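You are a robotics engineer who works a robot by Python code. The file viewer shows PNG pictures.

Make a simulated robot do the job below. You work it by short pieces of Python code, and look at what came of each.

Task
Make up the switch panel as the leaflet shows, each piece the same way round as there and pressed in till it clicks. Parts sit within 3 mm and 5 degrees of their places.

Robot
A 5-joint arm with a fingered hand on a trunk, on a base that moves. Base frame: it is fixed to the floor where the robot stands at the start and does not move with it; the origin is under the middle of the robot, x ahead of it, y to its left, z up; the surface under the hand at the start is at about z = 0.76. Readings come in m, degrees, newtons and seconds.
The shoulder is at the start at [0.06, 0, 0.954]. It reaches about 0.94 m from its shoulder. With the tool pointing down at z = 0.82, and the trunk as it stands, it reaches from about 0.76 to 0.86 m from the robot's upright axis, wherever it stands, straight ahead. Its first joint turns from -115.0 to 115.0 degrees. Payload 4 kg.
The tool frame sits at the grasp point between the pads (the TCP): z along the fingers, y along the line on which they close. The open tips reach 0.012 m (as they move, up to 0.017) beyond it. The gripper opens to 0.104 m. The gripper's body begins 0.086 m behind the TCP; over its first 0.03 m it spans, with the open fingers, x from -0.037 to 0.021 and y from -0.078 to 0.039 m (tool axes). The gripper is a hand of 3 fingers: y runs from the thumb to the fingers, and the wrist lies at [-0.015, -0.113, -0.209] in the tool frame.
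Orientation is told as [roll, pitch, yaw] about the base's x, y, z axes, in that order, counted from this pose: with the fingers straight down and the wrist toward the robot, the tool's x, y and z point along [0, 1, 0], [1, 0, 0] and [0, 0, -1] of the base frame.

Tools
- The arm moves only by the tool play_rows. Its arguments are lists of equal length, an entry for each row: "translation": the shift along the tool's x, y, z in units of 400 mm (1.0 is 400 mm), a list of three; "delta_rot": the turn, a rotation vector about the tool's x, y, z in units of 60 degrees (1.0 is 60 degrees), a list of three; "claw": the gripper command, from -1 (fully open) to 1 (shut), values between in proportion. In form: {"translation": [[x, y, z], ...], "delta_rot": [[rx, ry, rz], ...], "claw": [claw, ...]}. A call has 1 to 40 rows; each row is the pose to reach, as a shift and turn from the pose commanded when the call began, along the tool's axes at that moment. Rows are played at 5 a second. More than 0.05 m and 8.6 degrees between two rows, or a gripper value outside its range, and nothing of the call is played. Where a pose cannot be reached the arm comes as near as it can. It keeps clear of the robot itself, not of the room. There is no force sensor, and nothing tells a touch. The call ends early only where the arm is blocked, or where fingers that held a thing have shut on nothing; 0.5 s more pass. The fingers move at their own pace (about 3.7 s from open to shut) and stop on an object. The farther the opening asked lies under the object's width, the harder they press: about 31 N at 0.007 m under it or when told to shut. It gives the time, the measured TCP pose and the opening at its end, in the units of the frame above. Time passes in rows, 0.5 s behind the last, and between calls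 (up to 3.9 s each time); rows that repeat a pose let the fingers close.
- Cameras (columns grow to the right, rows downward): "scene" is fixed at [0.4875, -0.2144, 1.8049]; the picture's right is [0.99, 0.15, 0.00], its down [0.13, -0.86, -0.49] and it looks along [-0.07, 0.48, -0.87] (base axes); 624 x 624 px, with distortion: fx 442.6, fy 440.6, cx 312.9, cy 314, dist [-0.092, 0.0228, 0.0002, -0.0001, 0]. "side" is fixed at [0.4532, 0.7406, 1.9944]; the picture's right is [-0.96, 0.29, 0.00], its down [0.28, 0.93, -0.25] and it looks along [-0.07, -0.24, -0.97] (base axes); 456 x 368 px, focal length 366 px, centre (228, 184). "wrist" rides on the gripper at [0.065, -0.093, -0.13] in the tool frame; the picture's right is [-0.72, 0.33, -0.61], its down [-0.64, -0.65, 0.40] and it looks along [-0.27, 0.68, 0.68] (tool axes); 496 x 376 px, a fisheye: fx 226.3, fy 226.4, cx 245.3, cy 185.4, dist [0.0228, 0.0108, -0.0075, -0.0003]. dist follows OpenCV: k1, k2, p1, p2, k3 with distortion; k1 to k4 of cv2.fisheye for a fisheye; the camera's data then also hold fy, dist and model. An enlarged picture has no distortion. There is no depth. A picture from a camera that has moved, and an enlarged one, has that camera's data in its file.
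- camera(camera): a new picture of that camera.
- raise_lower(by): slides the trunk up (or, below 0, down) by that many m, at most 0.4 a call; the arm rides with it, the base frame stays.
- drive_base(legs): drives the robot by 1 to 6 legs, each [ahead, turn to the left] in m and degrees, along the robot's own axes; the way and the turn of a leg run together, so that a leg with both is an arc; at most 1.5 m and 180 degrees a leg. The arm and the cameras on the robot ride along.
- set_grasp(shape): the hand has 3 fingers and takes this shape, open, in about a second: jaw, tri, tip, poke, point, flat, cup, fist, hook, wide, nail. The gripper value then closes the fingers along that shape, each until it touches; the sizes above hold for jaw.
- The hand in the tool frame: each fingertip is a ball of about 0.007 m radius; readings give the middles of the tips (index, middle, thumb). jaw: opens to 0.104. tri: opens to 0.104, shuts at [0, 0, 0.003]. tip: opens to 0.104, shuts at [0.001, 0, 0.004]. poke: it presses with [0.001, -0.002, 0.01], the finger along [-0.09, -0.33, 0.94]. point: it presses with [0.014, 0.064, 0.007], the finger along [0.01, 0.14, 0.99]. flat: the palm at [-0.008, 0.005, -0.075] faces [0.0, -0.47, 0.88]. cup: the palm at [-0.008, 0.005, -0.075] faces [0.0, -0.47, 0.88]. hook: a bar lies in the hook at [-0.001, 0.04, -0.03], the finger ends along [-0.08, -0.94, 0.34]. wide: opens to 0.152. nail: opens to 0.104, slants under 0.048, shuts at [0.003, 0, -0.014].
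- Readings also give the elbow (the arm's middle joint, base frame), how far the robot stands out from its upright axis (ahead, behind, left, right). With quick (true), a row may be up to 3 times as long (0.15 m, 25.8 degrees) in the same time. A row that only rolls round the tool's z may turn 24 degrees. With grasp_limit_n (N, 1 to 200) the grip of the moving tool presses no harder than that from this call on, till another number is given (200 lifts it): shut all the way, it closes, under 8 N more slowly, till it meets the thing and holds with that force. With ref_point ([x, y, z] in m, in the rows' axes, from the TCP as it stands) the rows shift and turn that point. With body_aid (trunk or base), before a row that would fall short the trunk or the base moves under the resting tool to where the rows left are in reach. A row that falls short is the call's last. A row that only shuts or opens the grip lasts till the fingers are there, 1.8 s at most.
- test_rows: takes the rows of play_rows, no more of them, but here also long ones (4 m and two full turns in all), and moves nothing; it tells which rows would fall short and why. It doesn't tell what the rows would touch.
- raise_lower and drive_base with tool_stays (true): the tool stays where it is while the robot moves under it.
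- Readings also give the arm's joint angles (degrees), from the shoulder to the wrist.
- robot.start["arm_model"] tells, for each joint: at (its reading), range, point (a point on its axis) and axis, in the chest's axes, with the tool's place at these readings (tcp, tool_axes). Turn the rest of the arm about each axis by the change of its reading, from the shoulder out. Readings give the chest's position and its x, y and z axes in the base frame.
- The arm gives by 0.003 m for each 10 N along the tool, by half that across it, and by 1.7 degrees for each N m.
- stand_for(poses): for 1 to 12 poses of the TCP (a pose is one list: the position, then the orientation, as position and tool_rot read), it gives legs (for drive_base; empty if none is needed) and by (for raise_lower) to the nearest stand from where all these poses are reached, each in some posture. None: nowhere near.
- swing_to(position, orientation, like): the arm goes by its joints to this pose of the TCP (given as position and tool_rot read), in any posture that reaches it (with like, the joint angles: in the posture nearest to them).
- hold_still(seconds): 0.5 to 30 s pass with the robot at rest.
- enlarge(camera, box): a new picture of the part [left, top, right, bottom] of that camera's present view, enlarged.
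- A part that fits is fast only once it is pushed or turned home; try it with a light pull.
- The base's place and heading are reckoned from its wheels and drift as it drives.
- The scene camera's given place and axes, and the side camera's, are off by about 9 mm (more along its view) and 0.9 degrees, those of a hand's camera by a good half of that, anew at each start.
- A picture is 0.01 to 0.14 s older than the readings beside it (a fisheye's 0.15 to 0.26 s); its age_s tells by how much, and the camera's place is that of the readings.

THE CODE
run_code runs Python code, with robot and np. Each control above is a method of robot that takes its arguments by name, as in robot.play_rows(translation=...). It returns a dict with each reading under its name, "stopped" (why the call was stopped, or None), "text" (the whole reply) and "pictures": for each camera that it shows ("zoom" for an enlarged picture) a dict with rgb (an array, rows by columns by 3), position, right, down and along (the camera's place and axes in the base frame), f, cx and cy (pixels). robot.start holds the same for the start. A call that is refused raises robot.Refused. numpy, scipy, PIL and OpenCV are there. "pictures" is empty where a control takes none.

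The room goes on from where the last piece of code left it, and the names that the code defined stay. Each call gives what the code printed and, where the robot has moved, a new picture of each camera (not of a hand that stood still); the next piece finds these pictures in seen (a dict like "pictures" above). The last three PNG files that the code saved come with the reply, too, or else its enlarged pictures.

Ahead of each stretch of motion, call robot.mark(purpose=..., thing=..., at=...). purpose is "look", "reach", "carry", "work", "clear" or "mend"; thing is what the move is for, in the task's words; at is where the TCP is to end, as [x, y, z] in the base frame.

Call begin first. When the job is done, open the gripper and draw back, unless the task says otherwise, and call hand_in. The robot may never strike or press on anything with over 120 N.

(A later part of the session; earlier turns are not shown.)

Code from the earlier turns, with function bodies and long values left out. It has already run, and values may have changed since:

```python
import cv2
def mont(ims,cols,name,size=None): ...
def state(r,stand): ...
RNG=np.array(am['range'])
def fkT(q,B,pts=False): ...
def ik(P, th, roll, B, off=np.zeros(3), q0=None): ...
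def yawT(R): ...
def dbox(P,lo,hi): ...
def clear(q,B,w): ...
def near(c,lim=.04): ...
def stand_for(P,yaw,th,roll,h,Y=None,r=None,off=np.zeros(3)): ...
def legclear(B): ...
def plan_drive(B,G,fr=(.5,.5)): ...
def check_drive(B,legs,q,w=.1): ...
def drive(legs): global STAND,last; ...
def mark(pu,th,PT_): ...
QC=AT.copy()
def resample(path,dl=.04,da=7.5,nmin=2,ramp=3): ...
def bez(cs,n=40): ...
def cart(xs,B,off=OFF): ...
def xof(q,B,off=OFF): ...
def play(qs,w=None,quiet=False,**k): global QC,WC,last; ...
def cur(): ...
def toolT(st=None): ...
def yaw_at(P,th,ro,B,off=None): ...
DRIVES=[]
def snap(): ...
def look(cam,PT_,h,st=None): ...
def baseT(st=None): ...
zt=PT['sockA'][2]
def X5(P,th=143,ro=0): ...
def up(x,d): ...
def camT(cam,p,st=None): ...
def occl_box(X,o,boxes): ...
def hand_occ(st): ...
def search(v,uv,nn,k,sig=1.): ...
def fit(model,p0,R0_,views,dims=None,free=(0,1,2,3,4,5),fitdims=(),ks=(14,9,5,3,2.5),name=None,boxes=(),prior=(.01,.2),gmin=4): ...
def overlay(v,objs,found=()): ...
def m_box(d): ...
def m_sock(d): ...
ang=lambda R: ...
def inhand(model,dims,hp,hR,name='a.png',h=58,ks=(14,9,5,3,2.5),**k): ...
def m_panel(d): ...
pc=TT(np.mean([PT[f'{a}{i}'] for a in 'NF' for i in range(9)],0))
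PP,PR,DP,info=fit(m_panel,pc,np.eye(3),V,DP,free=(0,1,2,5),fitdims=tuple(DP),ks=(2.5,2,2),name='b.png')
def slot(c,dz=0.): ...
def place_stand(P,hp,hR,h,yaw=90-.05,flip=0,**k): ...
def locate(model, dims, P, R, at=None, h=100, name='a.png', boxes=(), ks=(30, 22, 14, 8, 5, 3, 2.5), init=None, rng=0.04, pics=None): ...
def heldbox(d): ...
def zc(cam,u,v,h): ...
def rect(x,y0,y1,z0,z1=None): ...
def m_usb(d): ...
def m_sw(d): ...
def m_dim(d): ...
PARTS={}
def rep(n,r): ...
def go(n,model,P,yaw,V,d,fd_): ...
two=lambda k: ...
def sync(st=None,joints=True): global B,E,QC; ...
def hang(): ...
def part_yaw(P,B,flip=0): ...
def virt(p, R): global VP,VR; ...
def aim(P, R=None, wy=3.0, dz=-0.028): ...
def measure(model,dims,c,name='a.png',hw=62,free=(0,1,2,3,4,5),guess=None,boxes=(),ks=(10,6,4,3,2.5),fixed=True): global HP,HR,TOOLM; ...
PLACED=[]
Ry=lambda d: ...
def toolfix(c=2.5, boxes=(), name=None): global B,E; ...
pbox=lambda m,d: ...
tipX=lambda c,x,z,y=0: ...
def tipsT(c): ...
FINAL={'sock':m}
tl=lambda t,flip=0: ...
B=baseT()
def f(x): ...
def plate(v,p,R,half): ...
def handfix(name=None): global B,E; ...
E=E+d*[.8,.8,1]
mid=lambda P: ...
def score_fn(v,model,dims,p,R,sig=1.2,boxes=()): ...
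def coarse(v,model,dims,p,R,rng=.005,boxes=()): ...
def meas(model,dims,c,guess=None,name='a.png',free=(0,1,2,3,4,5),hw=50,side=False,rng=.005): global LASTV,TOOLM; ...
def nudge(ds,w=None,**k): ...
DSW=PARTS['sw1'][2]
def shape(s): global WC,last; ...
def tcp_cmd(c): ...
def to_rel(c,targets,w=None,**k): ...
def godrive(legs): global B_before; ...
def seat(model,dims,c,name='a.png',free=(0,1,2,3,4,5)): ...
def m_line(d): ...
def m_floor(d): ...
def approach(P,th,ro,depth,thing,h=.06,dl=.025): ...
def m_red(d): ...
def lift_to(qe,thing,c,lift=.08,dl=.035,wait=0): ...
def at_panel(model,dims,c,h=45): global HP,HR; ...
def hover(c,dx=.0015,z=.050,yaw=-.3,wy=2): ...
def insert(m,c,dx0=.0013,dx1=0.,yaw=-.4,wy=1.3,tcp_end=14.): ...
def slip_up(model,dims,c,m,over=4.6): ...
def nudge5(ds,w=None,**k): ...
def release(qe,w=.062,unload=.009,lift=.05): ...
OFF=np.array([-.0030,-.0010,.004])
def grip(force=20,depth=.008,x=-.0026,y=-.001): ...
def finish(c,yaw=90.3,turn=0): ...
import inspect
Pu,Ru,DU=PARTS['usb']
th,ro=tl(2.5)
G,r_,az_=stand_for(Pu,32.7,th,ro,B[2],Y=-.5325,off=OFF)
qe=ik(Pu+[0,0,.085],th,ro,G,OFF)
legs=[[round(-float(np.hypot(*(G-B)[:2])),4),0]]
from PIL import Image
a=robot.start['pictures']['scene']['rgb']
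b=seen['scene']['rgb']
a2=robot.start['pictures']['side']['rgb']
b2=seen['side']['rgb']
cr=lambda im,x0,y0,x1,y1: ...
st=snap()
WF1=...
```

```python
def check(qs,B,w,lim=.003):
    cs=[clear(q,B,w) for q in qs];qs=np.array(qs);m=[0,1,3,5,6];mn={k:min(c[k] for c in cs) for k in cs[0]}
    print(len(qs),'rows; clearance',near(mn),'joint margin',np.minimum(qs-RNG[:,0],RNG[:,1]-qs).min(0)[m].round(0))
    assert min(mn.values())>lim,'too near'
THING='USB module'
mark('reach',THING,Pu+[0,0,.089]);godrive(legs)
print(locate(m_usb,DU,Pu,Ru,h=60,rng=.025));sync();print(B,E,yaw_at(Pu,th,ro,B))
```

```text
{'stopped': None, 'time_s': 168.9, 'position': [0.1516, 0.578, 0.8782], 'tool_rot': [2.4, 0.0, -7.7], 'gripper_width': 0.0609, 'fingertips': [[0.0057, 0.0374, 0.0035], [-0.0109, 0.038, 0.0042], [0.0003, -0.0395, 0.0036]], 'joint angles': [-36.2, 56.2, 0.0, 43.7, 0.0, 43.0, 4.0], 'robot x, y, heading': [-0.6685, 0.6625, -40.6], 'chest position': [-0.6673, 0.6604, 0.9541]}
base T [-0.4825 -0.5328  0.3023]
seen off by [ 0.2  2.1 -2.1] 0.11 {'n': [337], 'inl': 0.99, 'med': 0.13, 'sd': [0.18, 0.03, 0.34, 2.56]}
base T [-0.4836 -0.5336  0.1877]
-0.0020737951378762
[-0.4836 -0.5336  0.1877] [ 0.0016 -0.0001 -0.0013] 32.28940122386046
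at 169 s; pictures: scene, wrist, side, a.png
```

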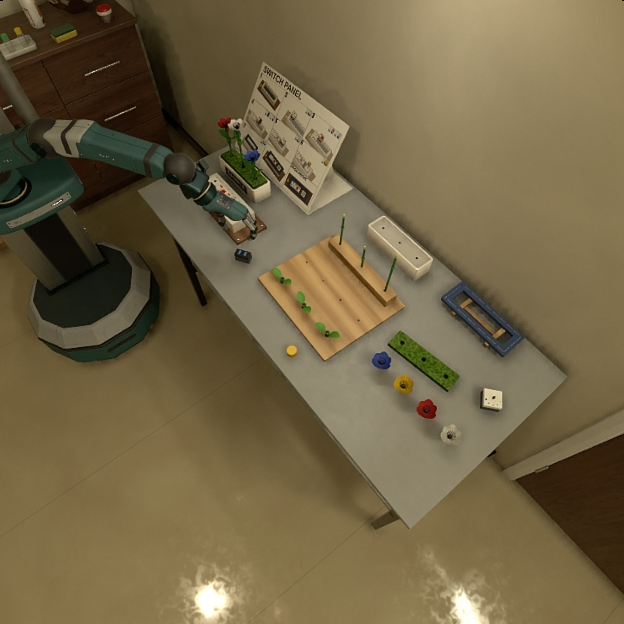

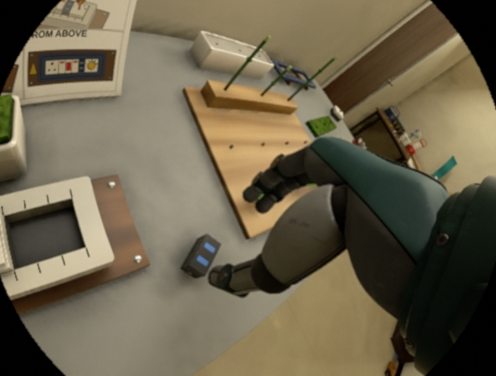

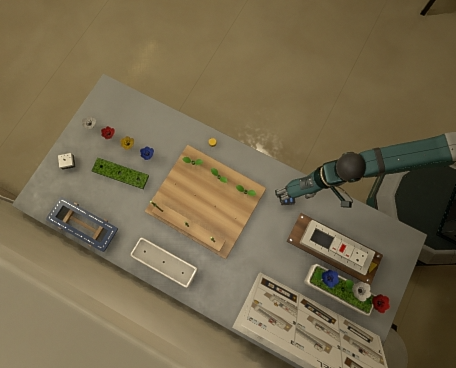

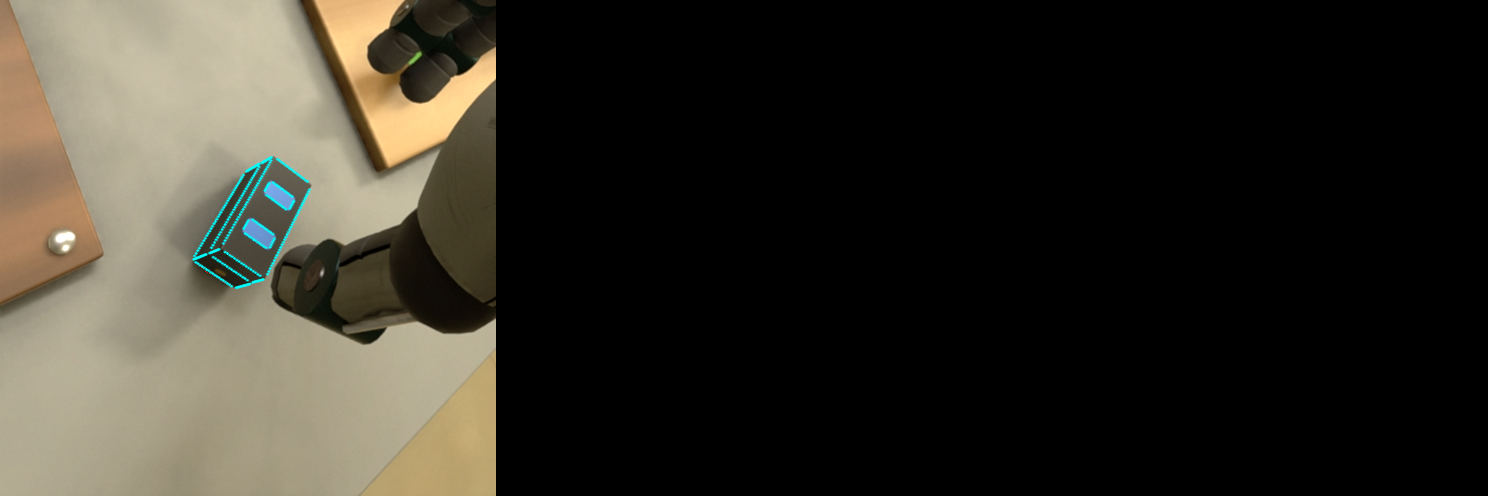

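```python
z1=zc('wrist',70,67,45);z2=look('wrist',Pu-[0,0,.01],28);z3=look('scene',Pu-[0,0,.01],14);z4=look('side',Pu-[0,0,.01],12)
mont([z['rgb'] for z in(z1,z2,z3,z4)],4,'b.png')
th,ro=tl(2.2);print(yaw_at(Pu,th,ro,B))
approach(Pu-[0,0,.001],th,ro,.0085,THING)
p_,R_=toolT();HP,HR=inhand(m_usb,DU,R_.T@(Pu-p_),R_.T@Ru,h=45,free=(0,1,2,5));print(yawT(R_),hang())
```

```text
32.710050251318776
7 rows; clearance {} joint margin [ 76.  75.  42.  72. 168.]
in hand [-0.7 -2.4 -4.1] part rot [  0.     0.   -57.16] {'n': [287], 'inl': 1.0, 'med': 0.19, 'sd': [0.12, 0.02, 0.15, 1.53]}
32.911973969035664 [-1.9  -0.1  -0.07]
at 171 s; pictures: scene, wrist, side, a.png
```

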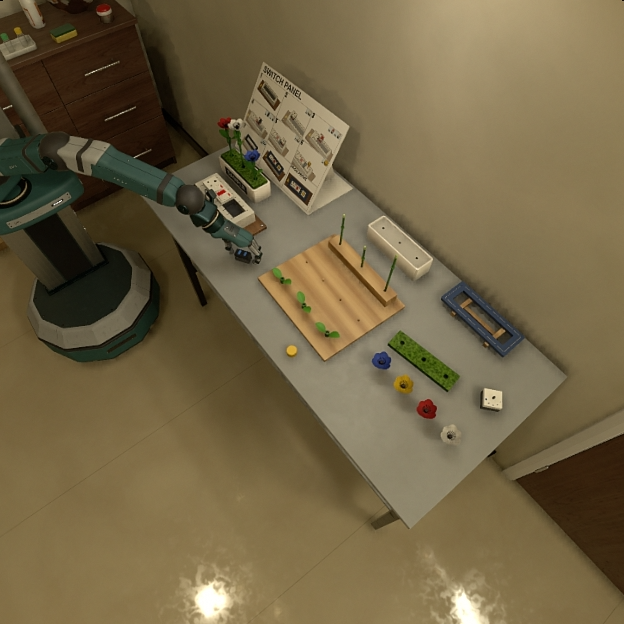

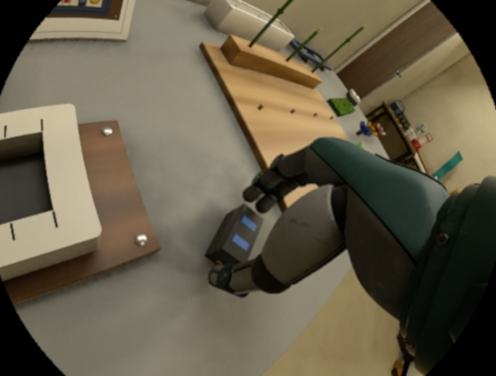

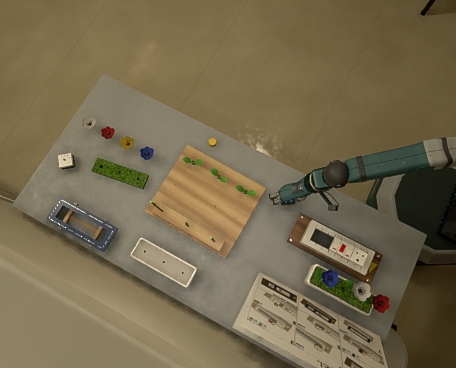

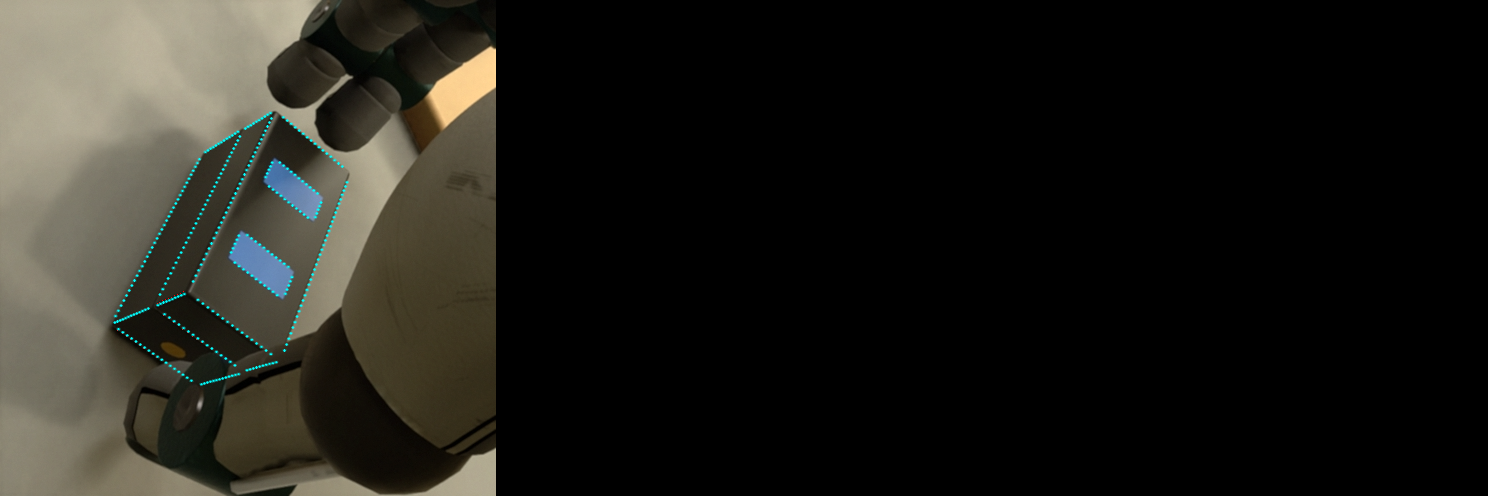

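```python
mont([z['rgb'] for z in(z1,z2,z3,z4)],4,'c.png')
```

```text
at 171 s; pictures: none, as the robot has not moved
```

```python
import os; print(os.getcwd(),os.listdir('.'),[z['rgb'].shape for z in(z1,z2,z3,z4)])
mont([z['rgb'] for z in(z1,z2,z3,z4)],2,'b.png')
```

```text
/workdir/runs/start0 ['now.json', '.link', '.new', 'a.png', '.mark', 'c.png', '.shown', 'printed.txt', 'pics', 'b.png'] [(496, 496, 3), (496, 496, 3), (624, 624, 3), (368, 456, 3)]
at 171 s; pictures: b.png
```

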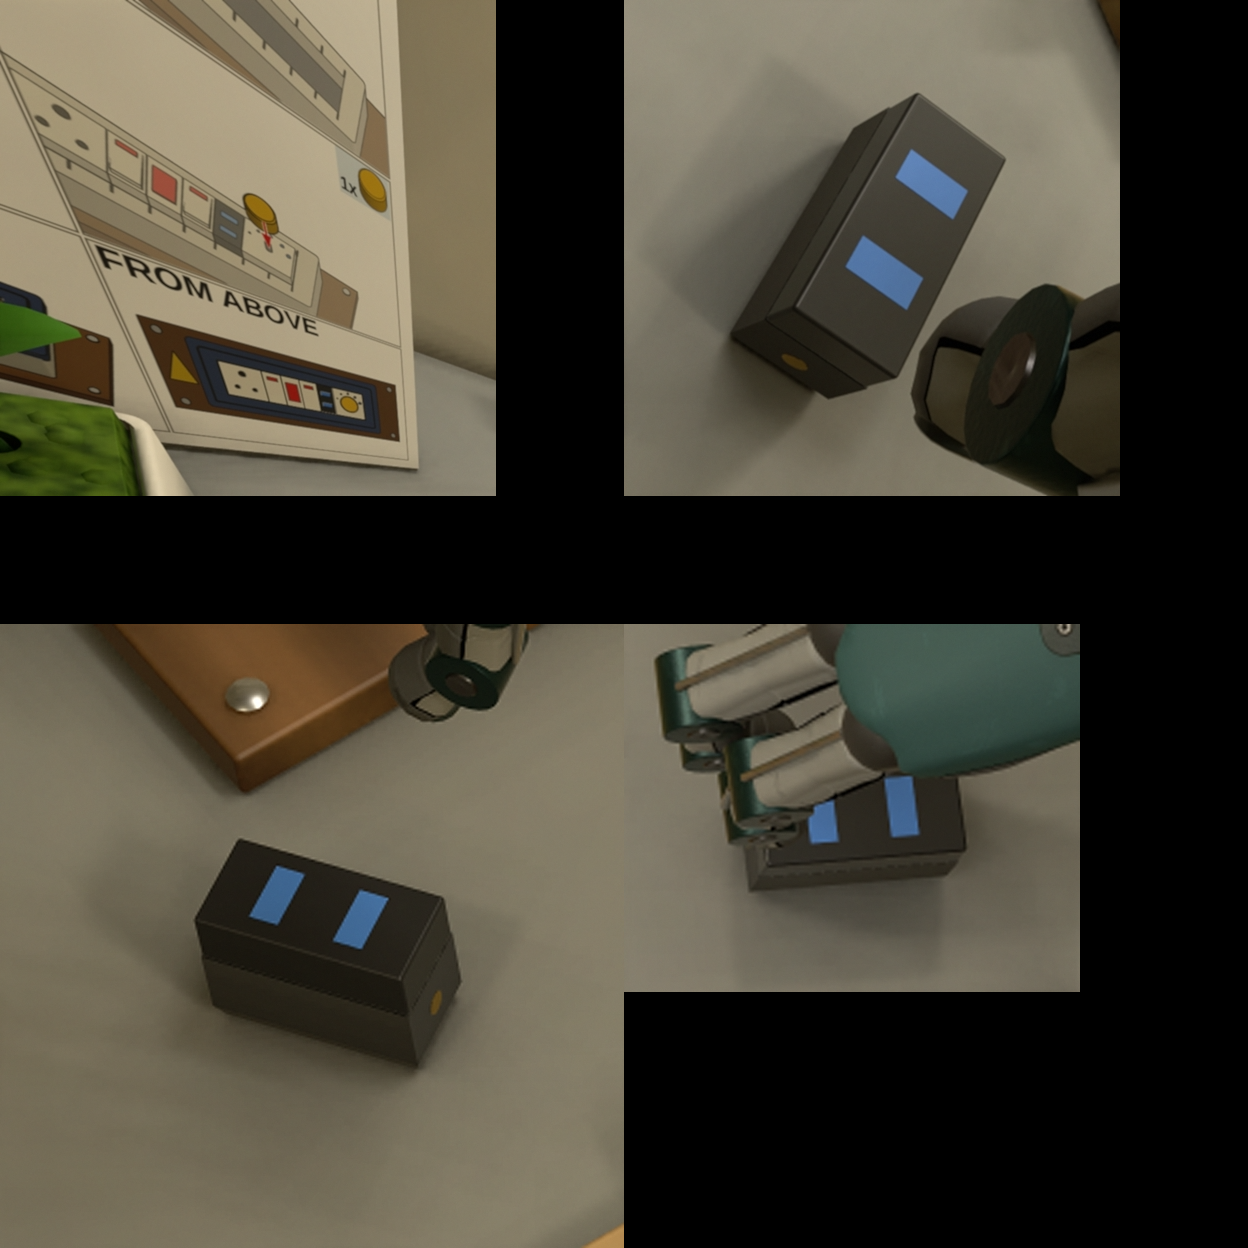

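```python
grip(22)
HP,HR=inhand(m_usb,DU,HP+[-.002,.001,0],HR,h=45,ks=(9,5,3,2.5));print(hang())
ps=place_stand(slot(5.5),HP,HR,B[2],yaw=89.6,Y=-.532);print(ps)
```

```text
t 171.4 w 0.0609 z 0.787 [[0.0057, 0.0374, 0.0035], [-0.0109, 0.038, 0.0042], [0.0003, -0.0395, 0.0036]]
0.0366 [[0.008, 0.0247, 0.0046], [-0.0111, 0.0252, 0.0051], [0.0005, -0.0281, 0.0033]]
in hand [-3.4  0.5 -3.9] part rot [  0.37  -0.36 -57.67] {'n': [213], 'inl': 1.0, 'med': 0.13, 'sd': [0.2, 0.03, 0.24, 2.69, 3.09, 1.84]}
[-2.46 -0.39 -0.66]
(array([ 0.017 , -0.532 ,  0.1877]), 0.535, 93.6, np.float64(143.29), np.float64(4.11))
at 173 s; pictures: scene, wrist, side, a.png
```

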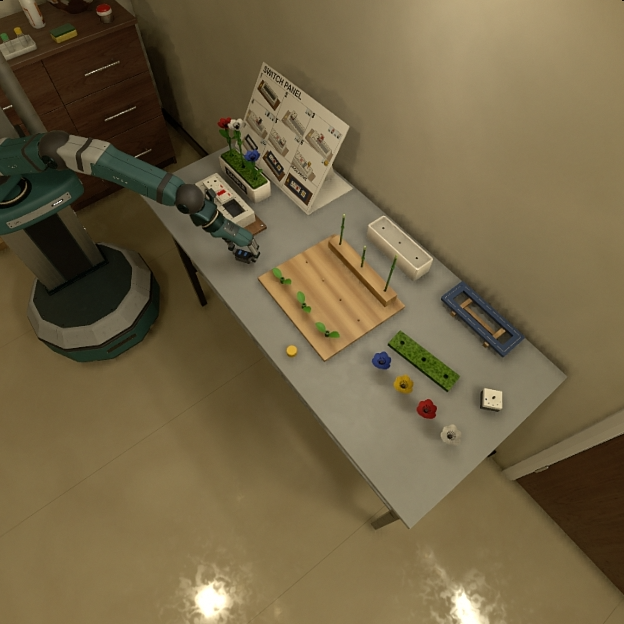

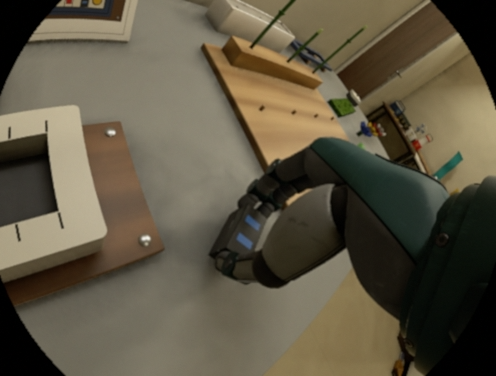

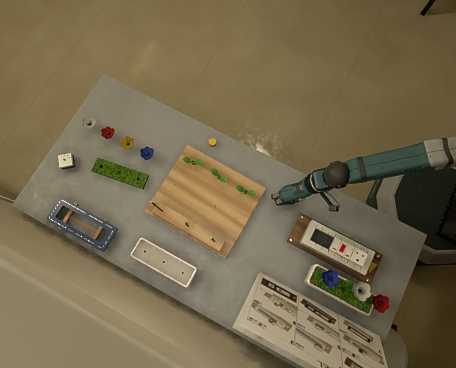

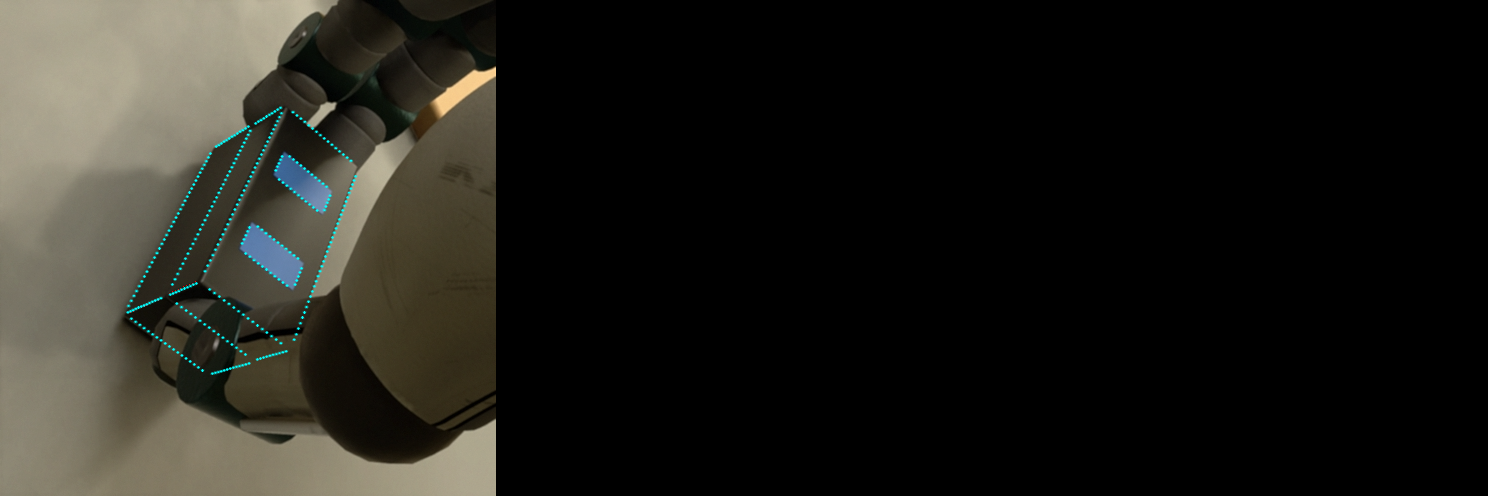

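```python
def partclear(qs,Bs,hw=.0112,hl=.0224,h=.032):
    c=np.array([[x,y,-h] for x in np.linspace(-hw,hw,5) for y in np.linspace(-hl,hl,5)]);o=[]
    for q,b in zip(qs,Bs):
        p,R=fkT(q,b);P=(c@HR.T+HP)@R.T+p
        o.append(min(dbox(P,[-.115,-.04,.7],[.107,.043,.809]).min(),dbox(P,[-.095,-.021,.7],[.087,.024,.827]).min()))
    return round(min(o),4)
G=ps[0];qe=ik(slot(5.5,.085)+[0,-.025,0],ps[3],ps[4],G,HP)
x0=xof(QC,B,OFF);qs=resample(cart(np.linspace(x0,up(x0,.015),4),B,OFF)[:-1]+list(bez(cart([up(x0,.015),up(x0,.07),up(x0,.11)],B,OFF)+[qe])),dl=.035,ramp=4)
check(qs,B,.045);pc=partclear(qs,[B]*len(qs));print(pc,np.array([fkT(q,B)[0] for q in qs])[::3].round(3));assert pc>.015
legs=plan_drive(B,G-[.08,0,0]);check_drive(B,legs,qe,.045)
```

```text
26 rows; clearance {'flowers': -0.036} joint margin [ 18.  27.  29.  75. 168.]
Traceback (most recent call last):
  File "code97", line 9, in <module>
    check(qs,B,.045);pc=partclear(qs,[B]*len(qs));print(pc,np.array([fkT(q,B)[0] for q in qs])[::3].round(3));assert pc>.015
    ~~~~~^^^^^^^^^^^
  File "code92", line 4, in check
    assert min(mn.values())>lim,'too near'
           ^^^^^^^^^^^^^^^^^^^^
AssertionError: too near
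at 173 s; pictures: none, as the robot has not moved
```

```python
def lift_cart(qe,mids=(),lift=.08,dl=.035,first=.015):
    x0=xof(QC,B,OFF);xe=xof(qe,B,OFF)
    return resample(cart(list(np.linspace(x0,up(x0,first),4))[:-1]+list(bez([up(x0,first),up(x0,lift)]+list(mids)+[xe],36)),B,OFF),dl=dl,ramp=4)
qs=lift_cart(qe,[np.array([.1,-.09,.9,143,4])],lift=.09)
check(qs,B,.045,.015);pc=partclear(qs,[B]*len(qs));print(pc,np.array([fkT(q,B)[0] for q in qs])[::3].round(3));assert pc>.015
legs=plan_drive(B,G-[.08,0,0]);check_drive(B,legs,qe,.045)
mark('carry',THING,slot(5.5,.02));play(qs,quiet=True)
HP,HR=inhand(m_usb,DU,HP,HR,h=45,ks=(9,5,3,2.5));print(hang())
ps=place_stand(slot(5.5),HP,HR,B[2],yaw=89.6,Y=-.532);print(ps)
```

```text
24 rows; clearance {} joint margin [ 18.  26.  27.  78. 168.]
0.037 [[ 0.198 -0.064  0.796]
 [ 0.16  -0.067  0.857]
 [ 0.059 -0.067  0.882]
 [-0.044 -0.062  0.89 ]
 [-0.147 -0.055  0.893]
 [-0.251 -0.047  0.894]
 [-0.354 -0.037  0.893]
 [-0.448 -0.028  0.891]]
legs [[0.2103, 0.05], [0.2103, -0.05]] end [-0.063  -0.532   0.1877] leg clr 0.064 Y -0.534 -0.532 tcpY max -0.024 {}
in hand [-2.8 -0.8 -4.6] part rot [-0.51  0.01  0.6 ] {'n': [188], 'inl': 0.98, 'med': 0.18, 'sd': [0.15, 0.2, 0.29, 3.88, 4.13, 3.72]}
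[-2.49  0.02  0.19]
(array([ 0.0095, -0.532 ,  0.1877]), 0.535, 92.7, np.float64(142.92), np.float64(4.12))
at 178 s; pictures: scene, wrist, side, a.png
```

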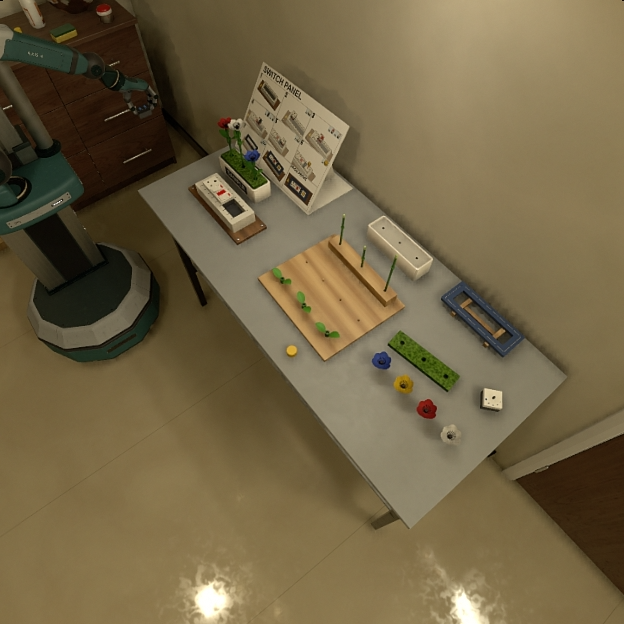

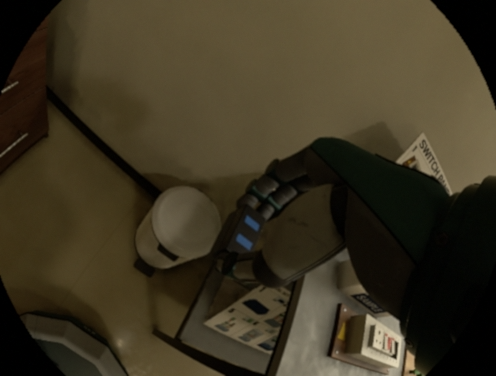

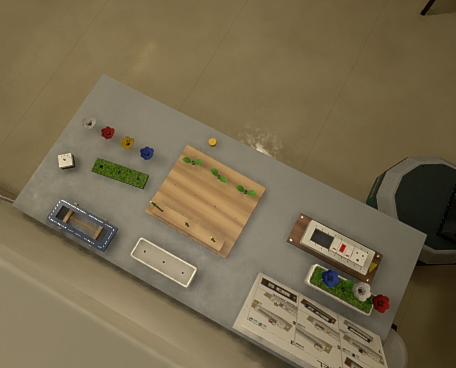

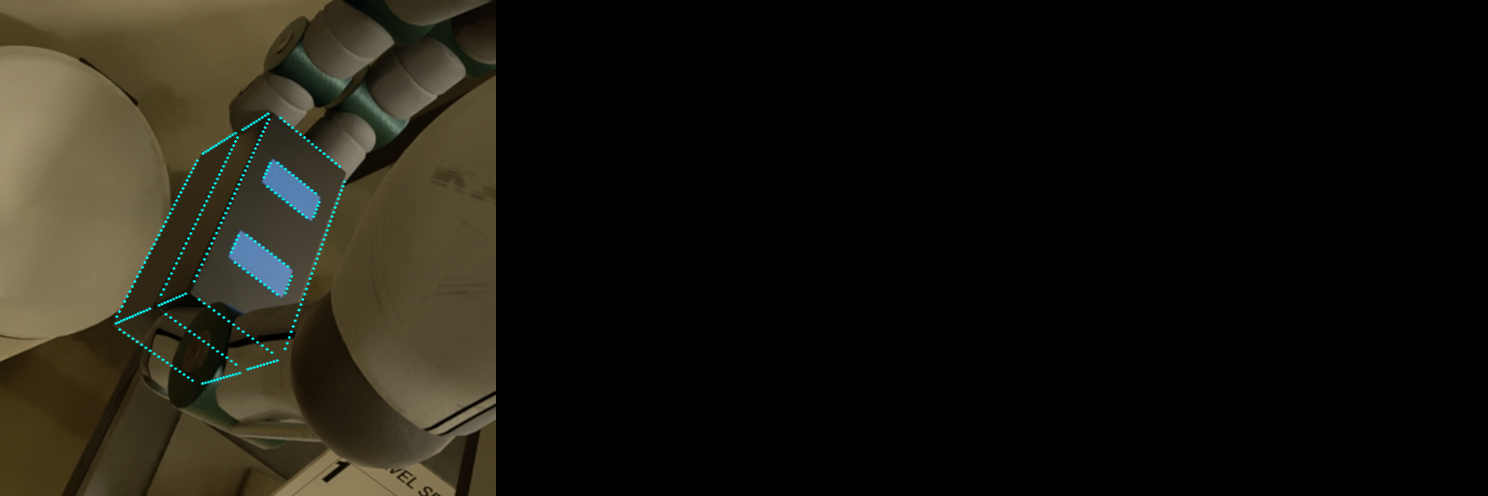

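```python
legs=[[round(float(ps[0][0]-B[0])-.004,4),0]];check_drive(B,legs,QC,.045);godrive(legs)
at_panel(m_usb,DU,5.5);print(B)
```

```text
legs [[0.4892, 0]] end [ 0.0056 -0.532   0.1877] leg clr 0.064 Y -0.534 -0.532 tcpY max -0.024 {'flowers': 0.057}
{'stopped': None, 'time_s': 181.1, 'position': [0.0451, 0.7212, 0.8885], 'tool_rot': [2.5, 0.6, 50.1], 'gripper_width': 0.0366, 'fingertips': [[0.005, 0.0248, 0.004], [-0.0111, 0.0252, 0.0051], [0.0005, -0.0281, 0.0033]], 'joint angles': [-93.5, 9.5, 0.0, 117.7, 0.0, 16.3, 4.1], 'robot x, y, heading': [-0.2945, 0.3391, -40.2], 'chest position': [-0.2901, 0.3403, 0.9538]}
base T [ 0.0111 -0.5293  0.6594]
seen off by [ 5.8  0.8 -0.1] 0.26 {'n': [308], 'inl': 0.93, 'med': 0.19, 'sd': [0.05, 0.08, 0.15, 0.9]}
base T [ 0.0029 -0.5301  0.404 ]
in hand [-3.2 -0.2 -3.9] part rot [-0.45 -0.63 -0.08] {'n': [220], 'inl': 0.96, 'med': 0.24, 'sd': [0.12, 0.17, 0.24, 4.43, 2.67, 2.25]}
[-3.13 -0.19 -0.73] 0.0366 yaw there 87.06706858213836
[ 0.0029 -0.5301  0.404 ]
at 181 s; pictures: scene, wrist, side, b.png
```

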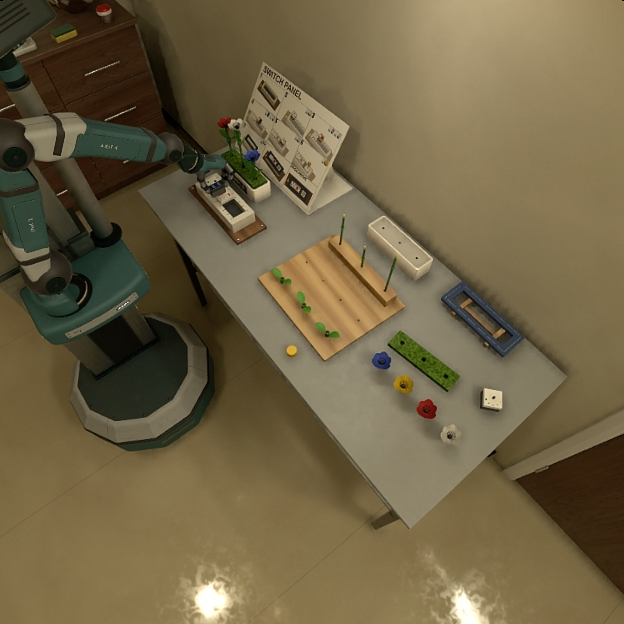

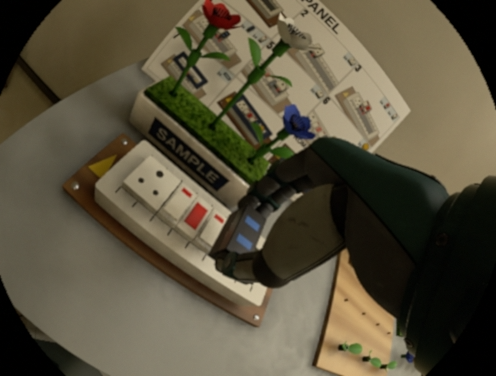

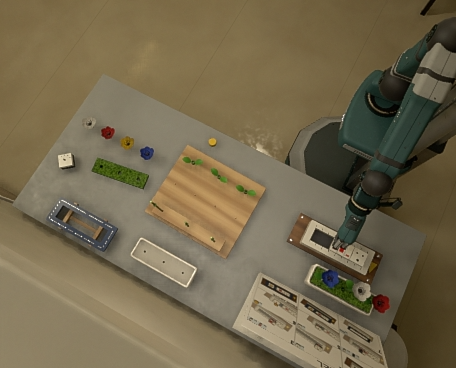

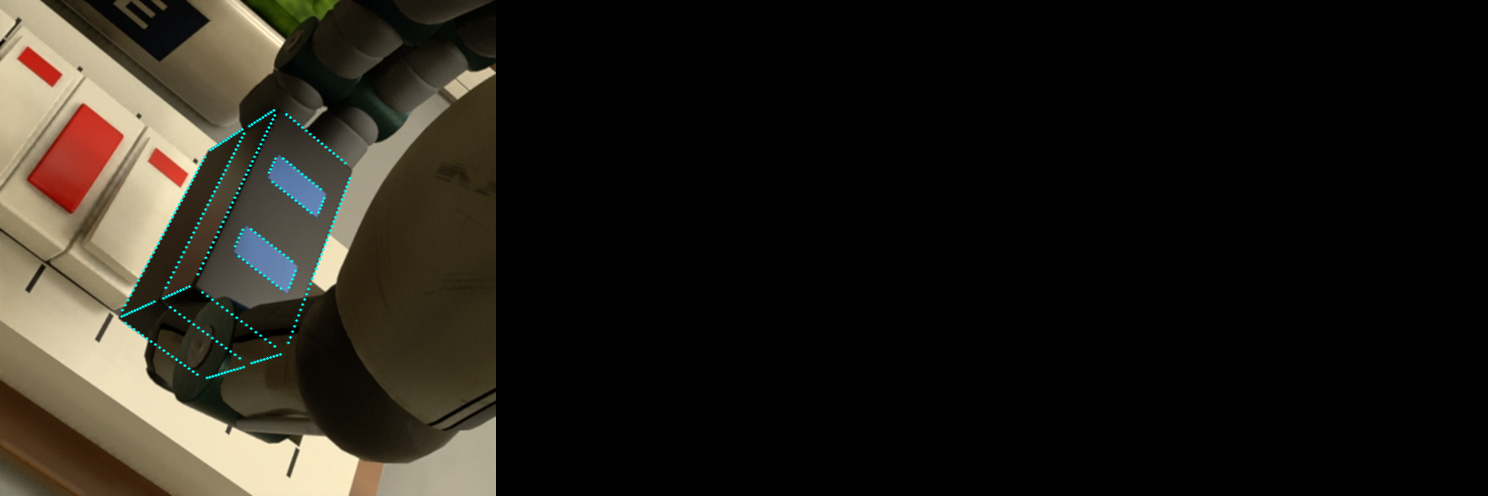

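```python
m=meas(m_usb,DU,5.5,side=True)
HP,HR=TOOLM[1].T@(m[0]-TOOLM[0]),TOOLM[1].T@m[1];print(hang(),part_yaw(slot(5.5,.03),B))
```

```text
top [-15.27 -23.25  80.57] low [-15.19 -23.37] rot [-0.24 -0.15 -0.14] [255, 11, 162] 0.79 0.34 | tcp [-20.  -24.1  80.2] lag [-0.7 -0.8  0.4] in hand [-4.7  0.8 -0.6]
[-2.6  -0.74 -0.74] 87.88852103477912
at 181 s; pictures: a.png
```

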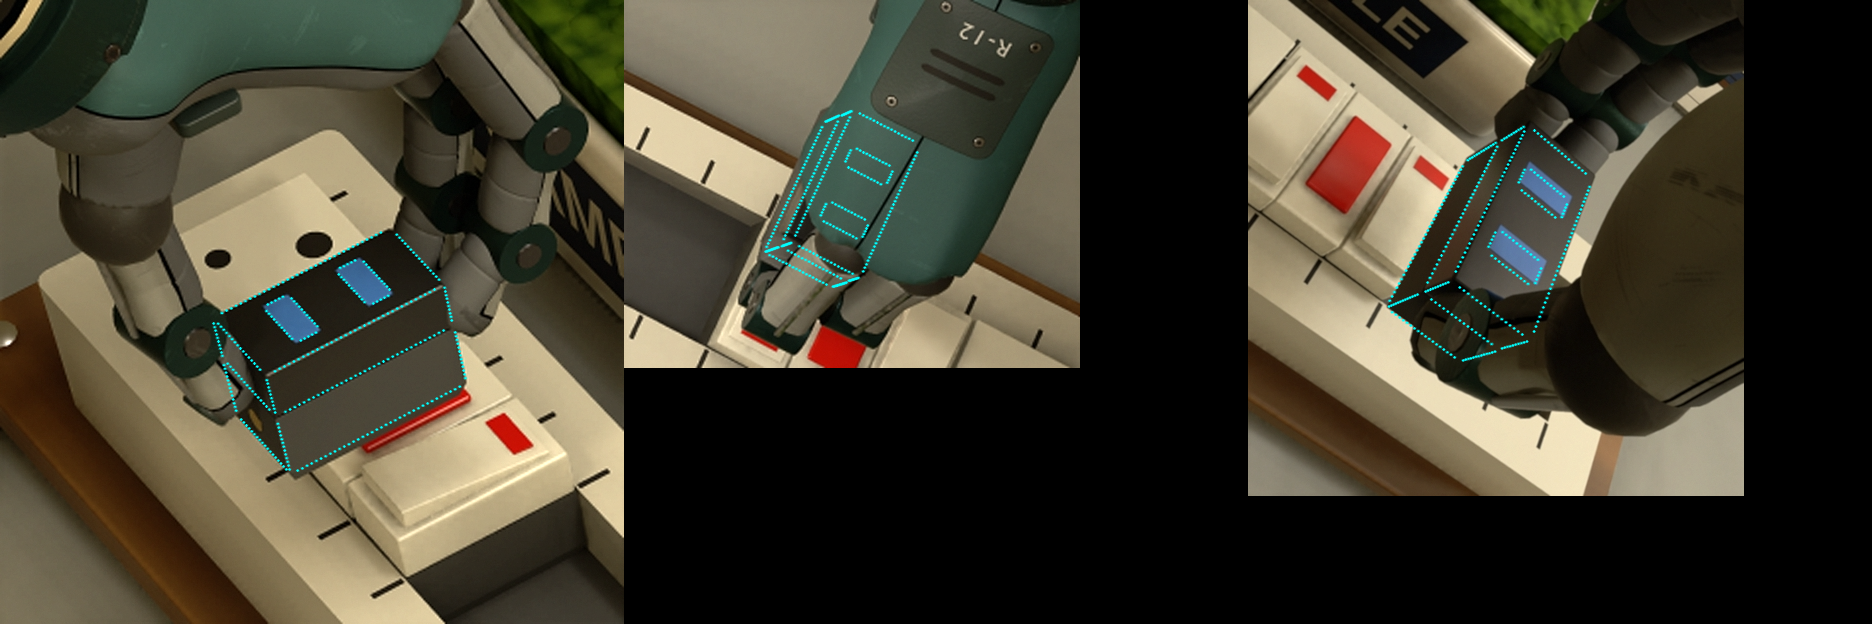

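```python
HP=np.array([-.0032,-.0002,-.0039]);HR_keep=HR.copy()
finish(5.5,yaw=89.7)
at_panel(m_usb,DU,5.5);HR=HR_keep;print(B,part_yaw(slot(5.5,.03),B))
hover(5.5,dx=.002)
m=meas(m_usb,DU,5.5)
```

```text
legs [[0.0183, 0]] end [ 0.0212 -0.53    0.404 ] leg clr 0.12 Y -0.53 -0.53 tcpY max -0.022 {'flowers': 0.055}
{'stopped': None, 'time_s': 181.9, 'position': [0.0589, 0.7094, 0.8887], 'tool_rot': [2.4, 0.5, 50.1], 'gripper_width': 0.0366, 'fingertips': [[0.005, 0.0248, 0.004], [-0.0111, 0.0252, 0.0051], [0.0005, -0.0281, 0.0033]], 'joint angles': [-93.5, 9.5, 0.0, 117.7, 0.0, 16.3, 4.1], 'robot x, y, heading': [-0.2755, 0.3281, -40.1], 'chest position': [-0.2788, 0.3289, 0.9546]}
base T [ 0.0189 -0.5315  0.4202]
seen off by [-7. -0.  0.] 0.04 {'n': [346], 'inl': 0.91, 'med': 0.23, 'sd': [0.06, 0.08, 0.15, 1.05]}
base T [ 0.0255 -0.5315  0.3819]
in hand [-3.1 -0.3 -4.1] part rot [-0.38 -0.71 -0.14] {'n': [213], 'inl': 0.95, 'med': 0.24, 'sd': [0.1, 0.14, 0.2, 3.79, 2.57, 2.12]}
[-3.1  -0.15 -0.75] 0.0366 yaw there 89.49111295792108
[ 0.0255 -0.5315  0.3819] 90.14236598767214
left over (tilt x, tilt y, yaw) [-0.    0.23  0.04]
5 rows; clearance {'flowers': 0.036} joint margin [ 18.  28.  30.  98. 167.]
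top [ 0.71 -0.28 50.32] low [ 0.18 -0.55] rot [-0.57  1.08 -0.32] [268, 140] 0.89 0.2 | tcp [-3.8  0.2 48.6] lag [-1.   0.2  2.6] in hand [-4.5 -0.6 -1.9]
at 183 s; pictures: scene, wrist, side, b.png, a.png
```

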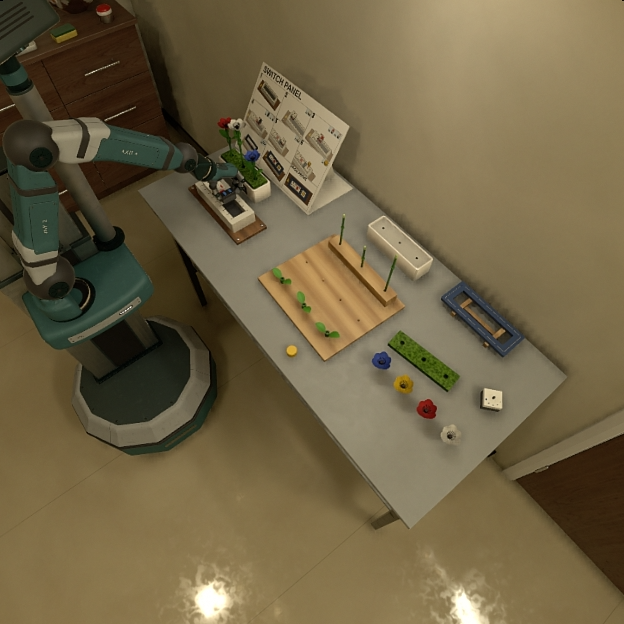

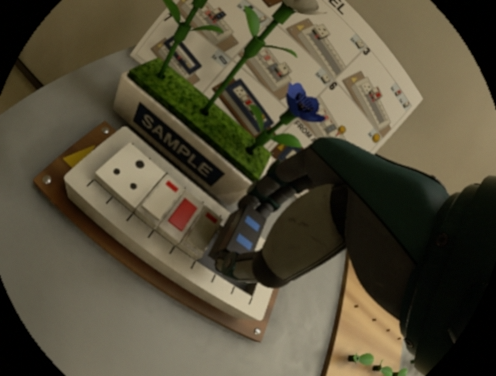

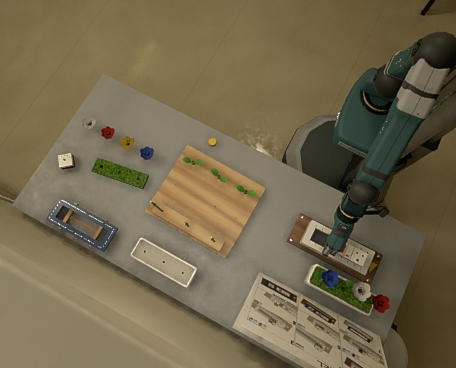

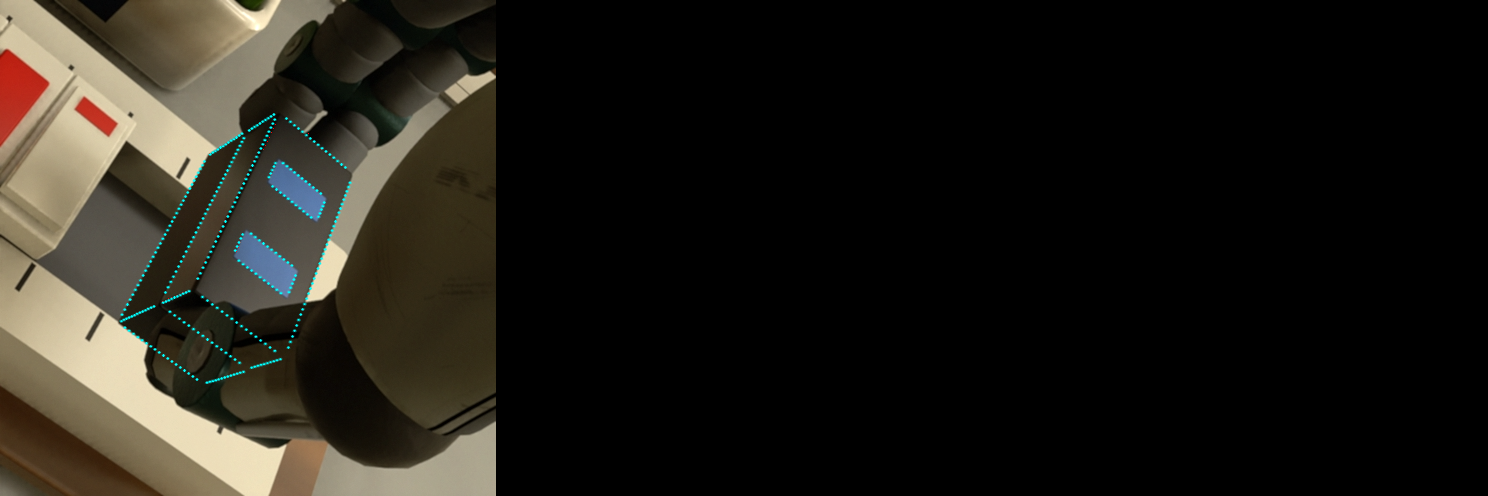

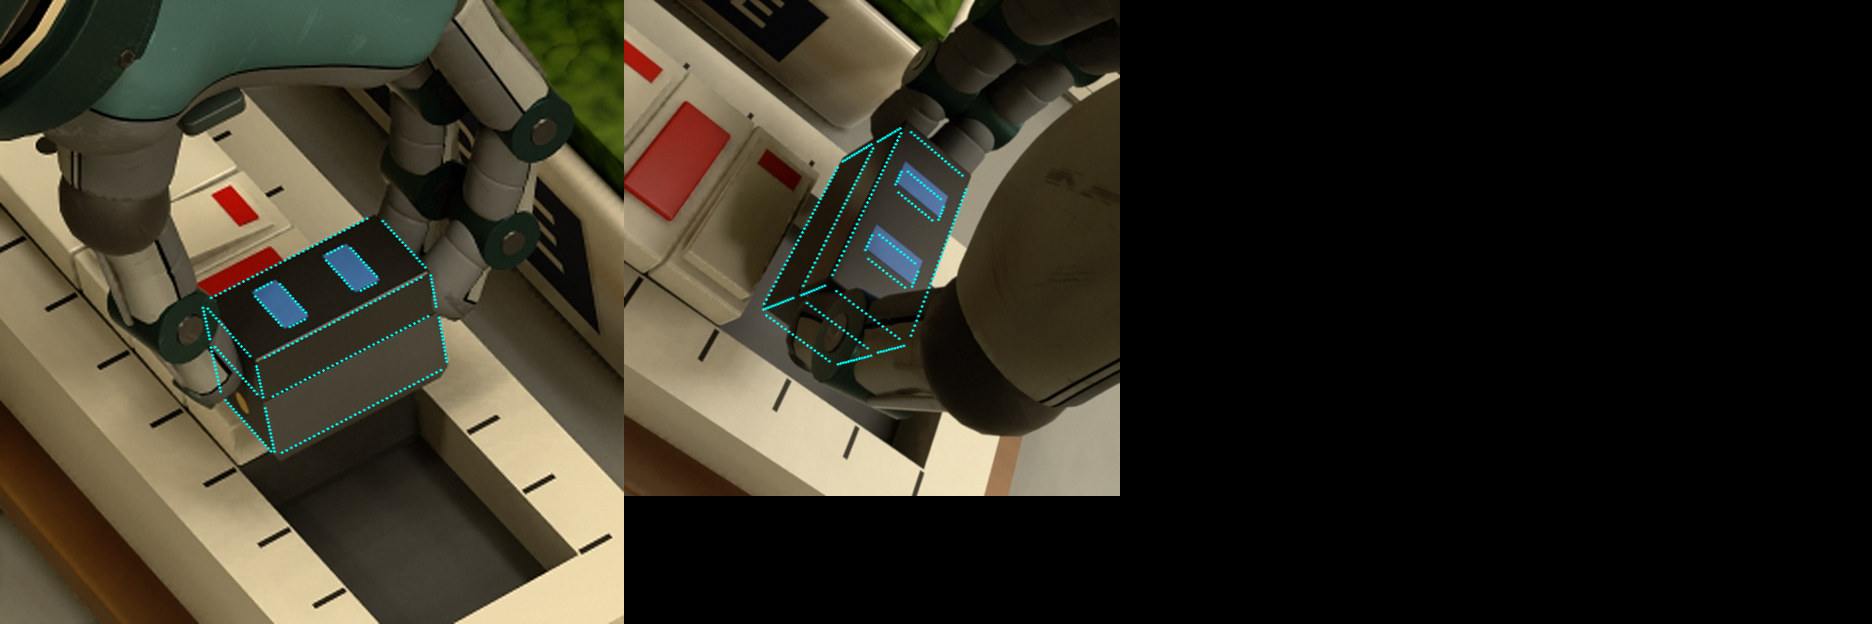

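```python
locate(m_panel,DP,PP,PR,at=slot(4),h=95,boxes=heldbox(dict(DU,h=.032))+PLACED,name='b.png',rng=.012)
m=meas(m_usb,DU,5.5,guess=m)
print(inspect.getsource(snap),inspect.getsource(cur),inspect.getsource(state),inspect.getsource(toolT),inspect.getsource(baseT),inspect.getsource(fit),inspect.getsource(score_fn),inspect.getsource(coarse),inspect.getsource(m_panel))
```

```text
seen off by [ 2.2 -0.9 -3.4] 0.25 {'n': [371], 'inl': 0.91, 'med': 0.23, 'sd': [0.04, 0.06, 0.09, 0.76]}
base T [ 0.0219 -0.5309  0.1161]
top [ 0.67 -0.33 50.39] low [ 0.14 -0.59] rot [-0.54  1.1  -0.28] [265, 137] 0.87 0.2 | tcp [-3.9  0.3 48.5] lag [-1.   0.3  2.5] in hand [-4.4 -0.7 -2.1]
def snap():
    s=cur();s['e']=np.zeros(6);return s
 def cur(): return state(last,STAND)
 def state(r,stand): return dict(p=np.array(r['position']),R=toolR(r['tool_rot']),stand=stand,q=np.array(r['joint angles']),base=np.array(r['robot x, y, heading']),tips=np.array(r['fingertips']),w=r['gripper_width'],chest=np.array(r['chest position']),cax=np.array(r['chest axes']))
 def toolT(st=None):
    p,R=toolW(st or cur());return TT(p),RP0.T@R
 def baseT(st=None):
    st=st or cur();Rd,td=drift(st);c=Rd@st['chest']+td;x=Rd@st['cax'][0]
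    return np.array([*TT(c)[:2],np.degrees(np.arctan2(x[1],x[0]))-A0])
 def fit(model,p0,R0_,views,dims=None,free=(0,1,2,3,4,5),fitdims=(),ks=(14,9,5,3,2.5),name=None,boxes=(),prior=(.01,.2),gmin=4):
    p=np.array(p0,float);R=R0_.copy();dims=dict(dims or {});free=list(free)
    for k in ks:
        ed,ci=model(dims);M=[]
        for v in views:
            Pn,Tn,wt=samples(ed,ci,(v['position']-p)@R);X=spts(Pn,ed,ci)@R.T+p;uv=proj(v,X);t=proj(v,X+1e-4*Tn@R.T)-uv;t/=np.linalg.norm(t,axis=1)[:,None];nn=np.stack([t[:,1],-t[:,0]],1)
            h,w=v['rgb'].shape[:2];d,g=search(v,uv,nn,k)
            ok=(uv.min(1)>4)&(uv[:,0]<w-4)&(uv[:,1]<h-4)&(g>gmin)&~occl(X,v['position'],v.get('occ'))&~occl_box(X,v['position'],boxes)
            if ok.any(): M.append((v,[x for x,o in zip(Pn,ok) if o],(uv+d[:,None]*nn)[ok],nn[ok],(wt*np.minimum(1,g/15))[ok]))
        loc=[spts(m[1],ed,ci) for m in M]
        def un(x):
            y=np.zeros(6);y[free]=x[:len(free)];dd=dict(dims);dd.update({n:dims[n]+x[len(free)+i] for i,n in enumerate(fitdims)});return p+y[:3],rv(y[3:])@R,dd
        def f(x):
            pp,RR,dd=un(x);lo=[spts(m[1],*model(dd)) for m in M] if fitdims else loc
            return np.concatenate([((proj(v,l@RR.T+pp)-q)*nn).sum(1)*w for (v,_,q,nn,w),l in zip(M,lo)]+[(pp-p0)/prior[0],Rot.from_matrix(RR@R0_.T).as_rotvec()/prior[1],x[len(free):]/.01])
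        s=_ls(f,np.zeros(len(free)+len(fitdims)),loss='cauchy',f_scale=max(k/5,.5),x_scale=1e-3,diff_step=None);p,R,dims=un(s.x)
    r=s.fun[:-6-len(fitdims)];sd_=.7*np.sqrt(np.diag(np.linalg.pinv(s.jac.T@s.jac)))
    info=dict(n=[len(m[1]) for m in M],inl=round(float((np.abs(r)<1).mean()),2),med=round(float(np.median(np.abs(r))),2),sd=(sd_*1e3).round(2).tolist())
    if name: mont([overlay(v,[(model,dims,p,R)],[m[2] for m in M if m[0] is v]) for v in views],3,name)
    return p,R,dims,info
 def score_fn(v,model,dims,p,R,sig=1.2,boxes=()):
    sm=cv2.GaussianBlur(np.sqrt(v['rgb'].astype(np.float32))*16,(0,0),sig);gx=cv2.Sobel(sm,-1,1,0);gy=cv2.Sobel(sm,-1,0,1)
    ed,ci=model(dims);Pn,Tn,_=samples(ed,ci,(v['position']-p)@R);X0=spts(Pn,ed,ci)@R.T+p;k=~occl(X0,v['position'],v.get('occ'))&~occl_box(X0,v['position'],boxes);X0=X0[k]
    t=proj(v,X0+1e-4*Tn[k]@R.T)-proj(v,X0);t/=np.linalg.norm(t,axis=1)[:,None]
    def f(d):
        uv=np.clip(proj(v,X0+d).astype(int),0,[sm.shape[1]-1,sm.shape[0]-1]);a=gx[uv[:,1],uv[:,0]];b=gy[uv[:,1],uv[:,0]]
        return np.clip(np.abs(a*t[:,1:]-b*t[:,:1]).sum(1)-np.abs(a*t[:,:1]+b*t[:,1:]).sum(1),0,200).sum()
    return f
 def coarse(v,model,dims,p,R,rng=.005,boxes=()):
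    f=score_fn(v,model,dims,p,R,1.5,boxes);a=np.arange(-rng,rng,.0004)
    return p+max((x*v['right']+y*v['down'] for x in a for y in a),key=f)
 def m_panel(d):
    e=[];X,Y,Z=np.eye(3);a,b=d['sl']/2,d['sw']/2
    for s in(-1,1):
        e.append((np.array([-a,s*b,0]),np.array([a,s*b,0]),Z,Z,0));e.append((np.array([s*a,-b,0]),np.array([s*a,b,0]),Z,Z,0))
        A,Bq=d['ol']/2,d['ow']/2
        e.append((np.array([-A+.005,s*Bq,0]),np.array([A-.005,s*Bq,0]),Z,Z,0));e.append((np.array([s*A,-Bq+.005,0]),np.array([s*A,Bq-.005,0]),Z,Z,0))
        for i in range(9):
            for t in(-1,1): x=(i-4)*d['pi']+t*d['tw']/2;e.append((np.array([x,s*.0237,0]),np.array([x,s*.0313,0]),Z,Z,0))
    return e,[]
at 183 s; pictures: b.png, a.png
```

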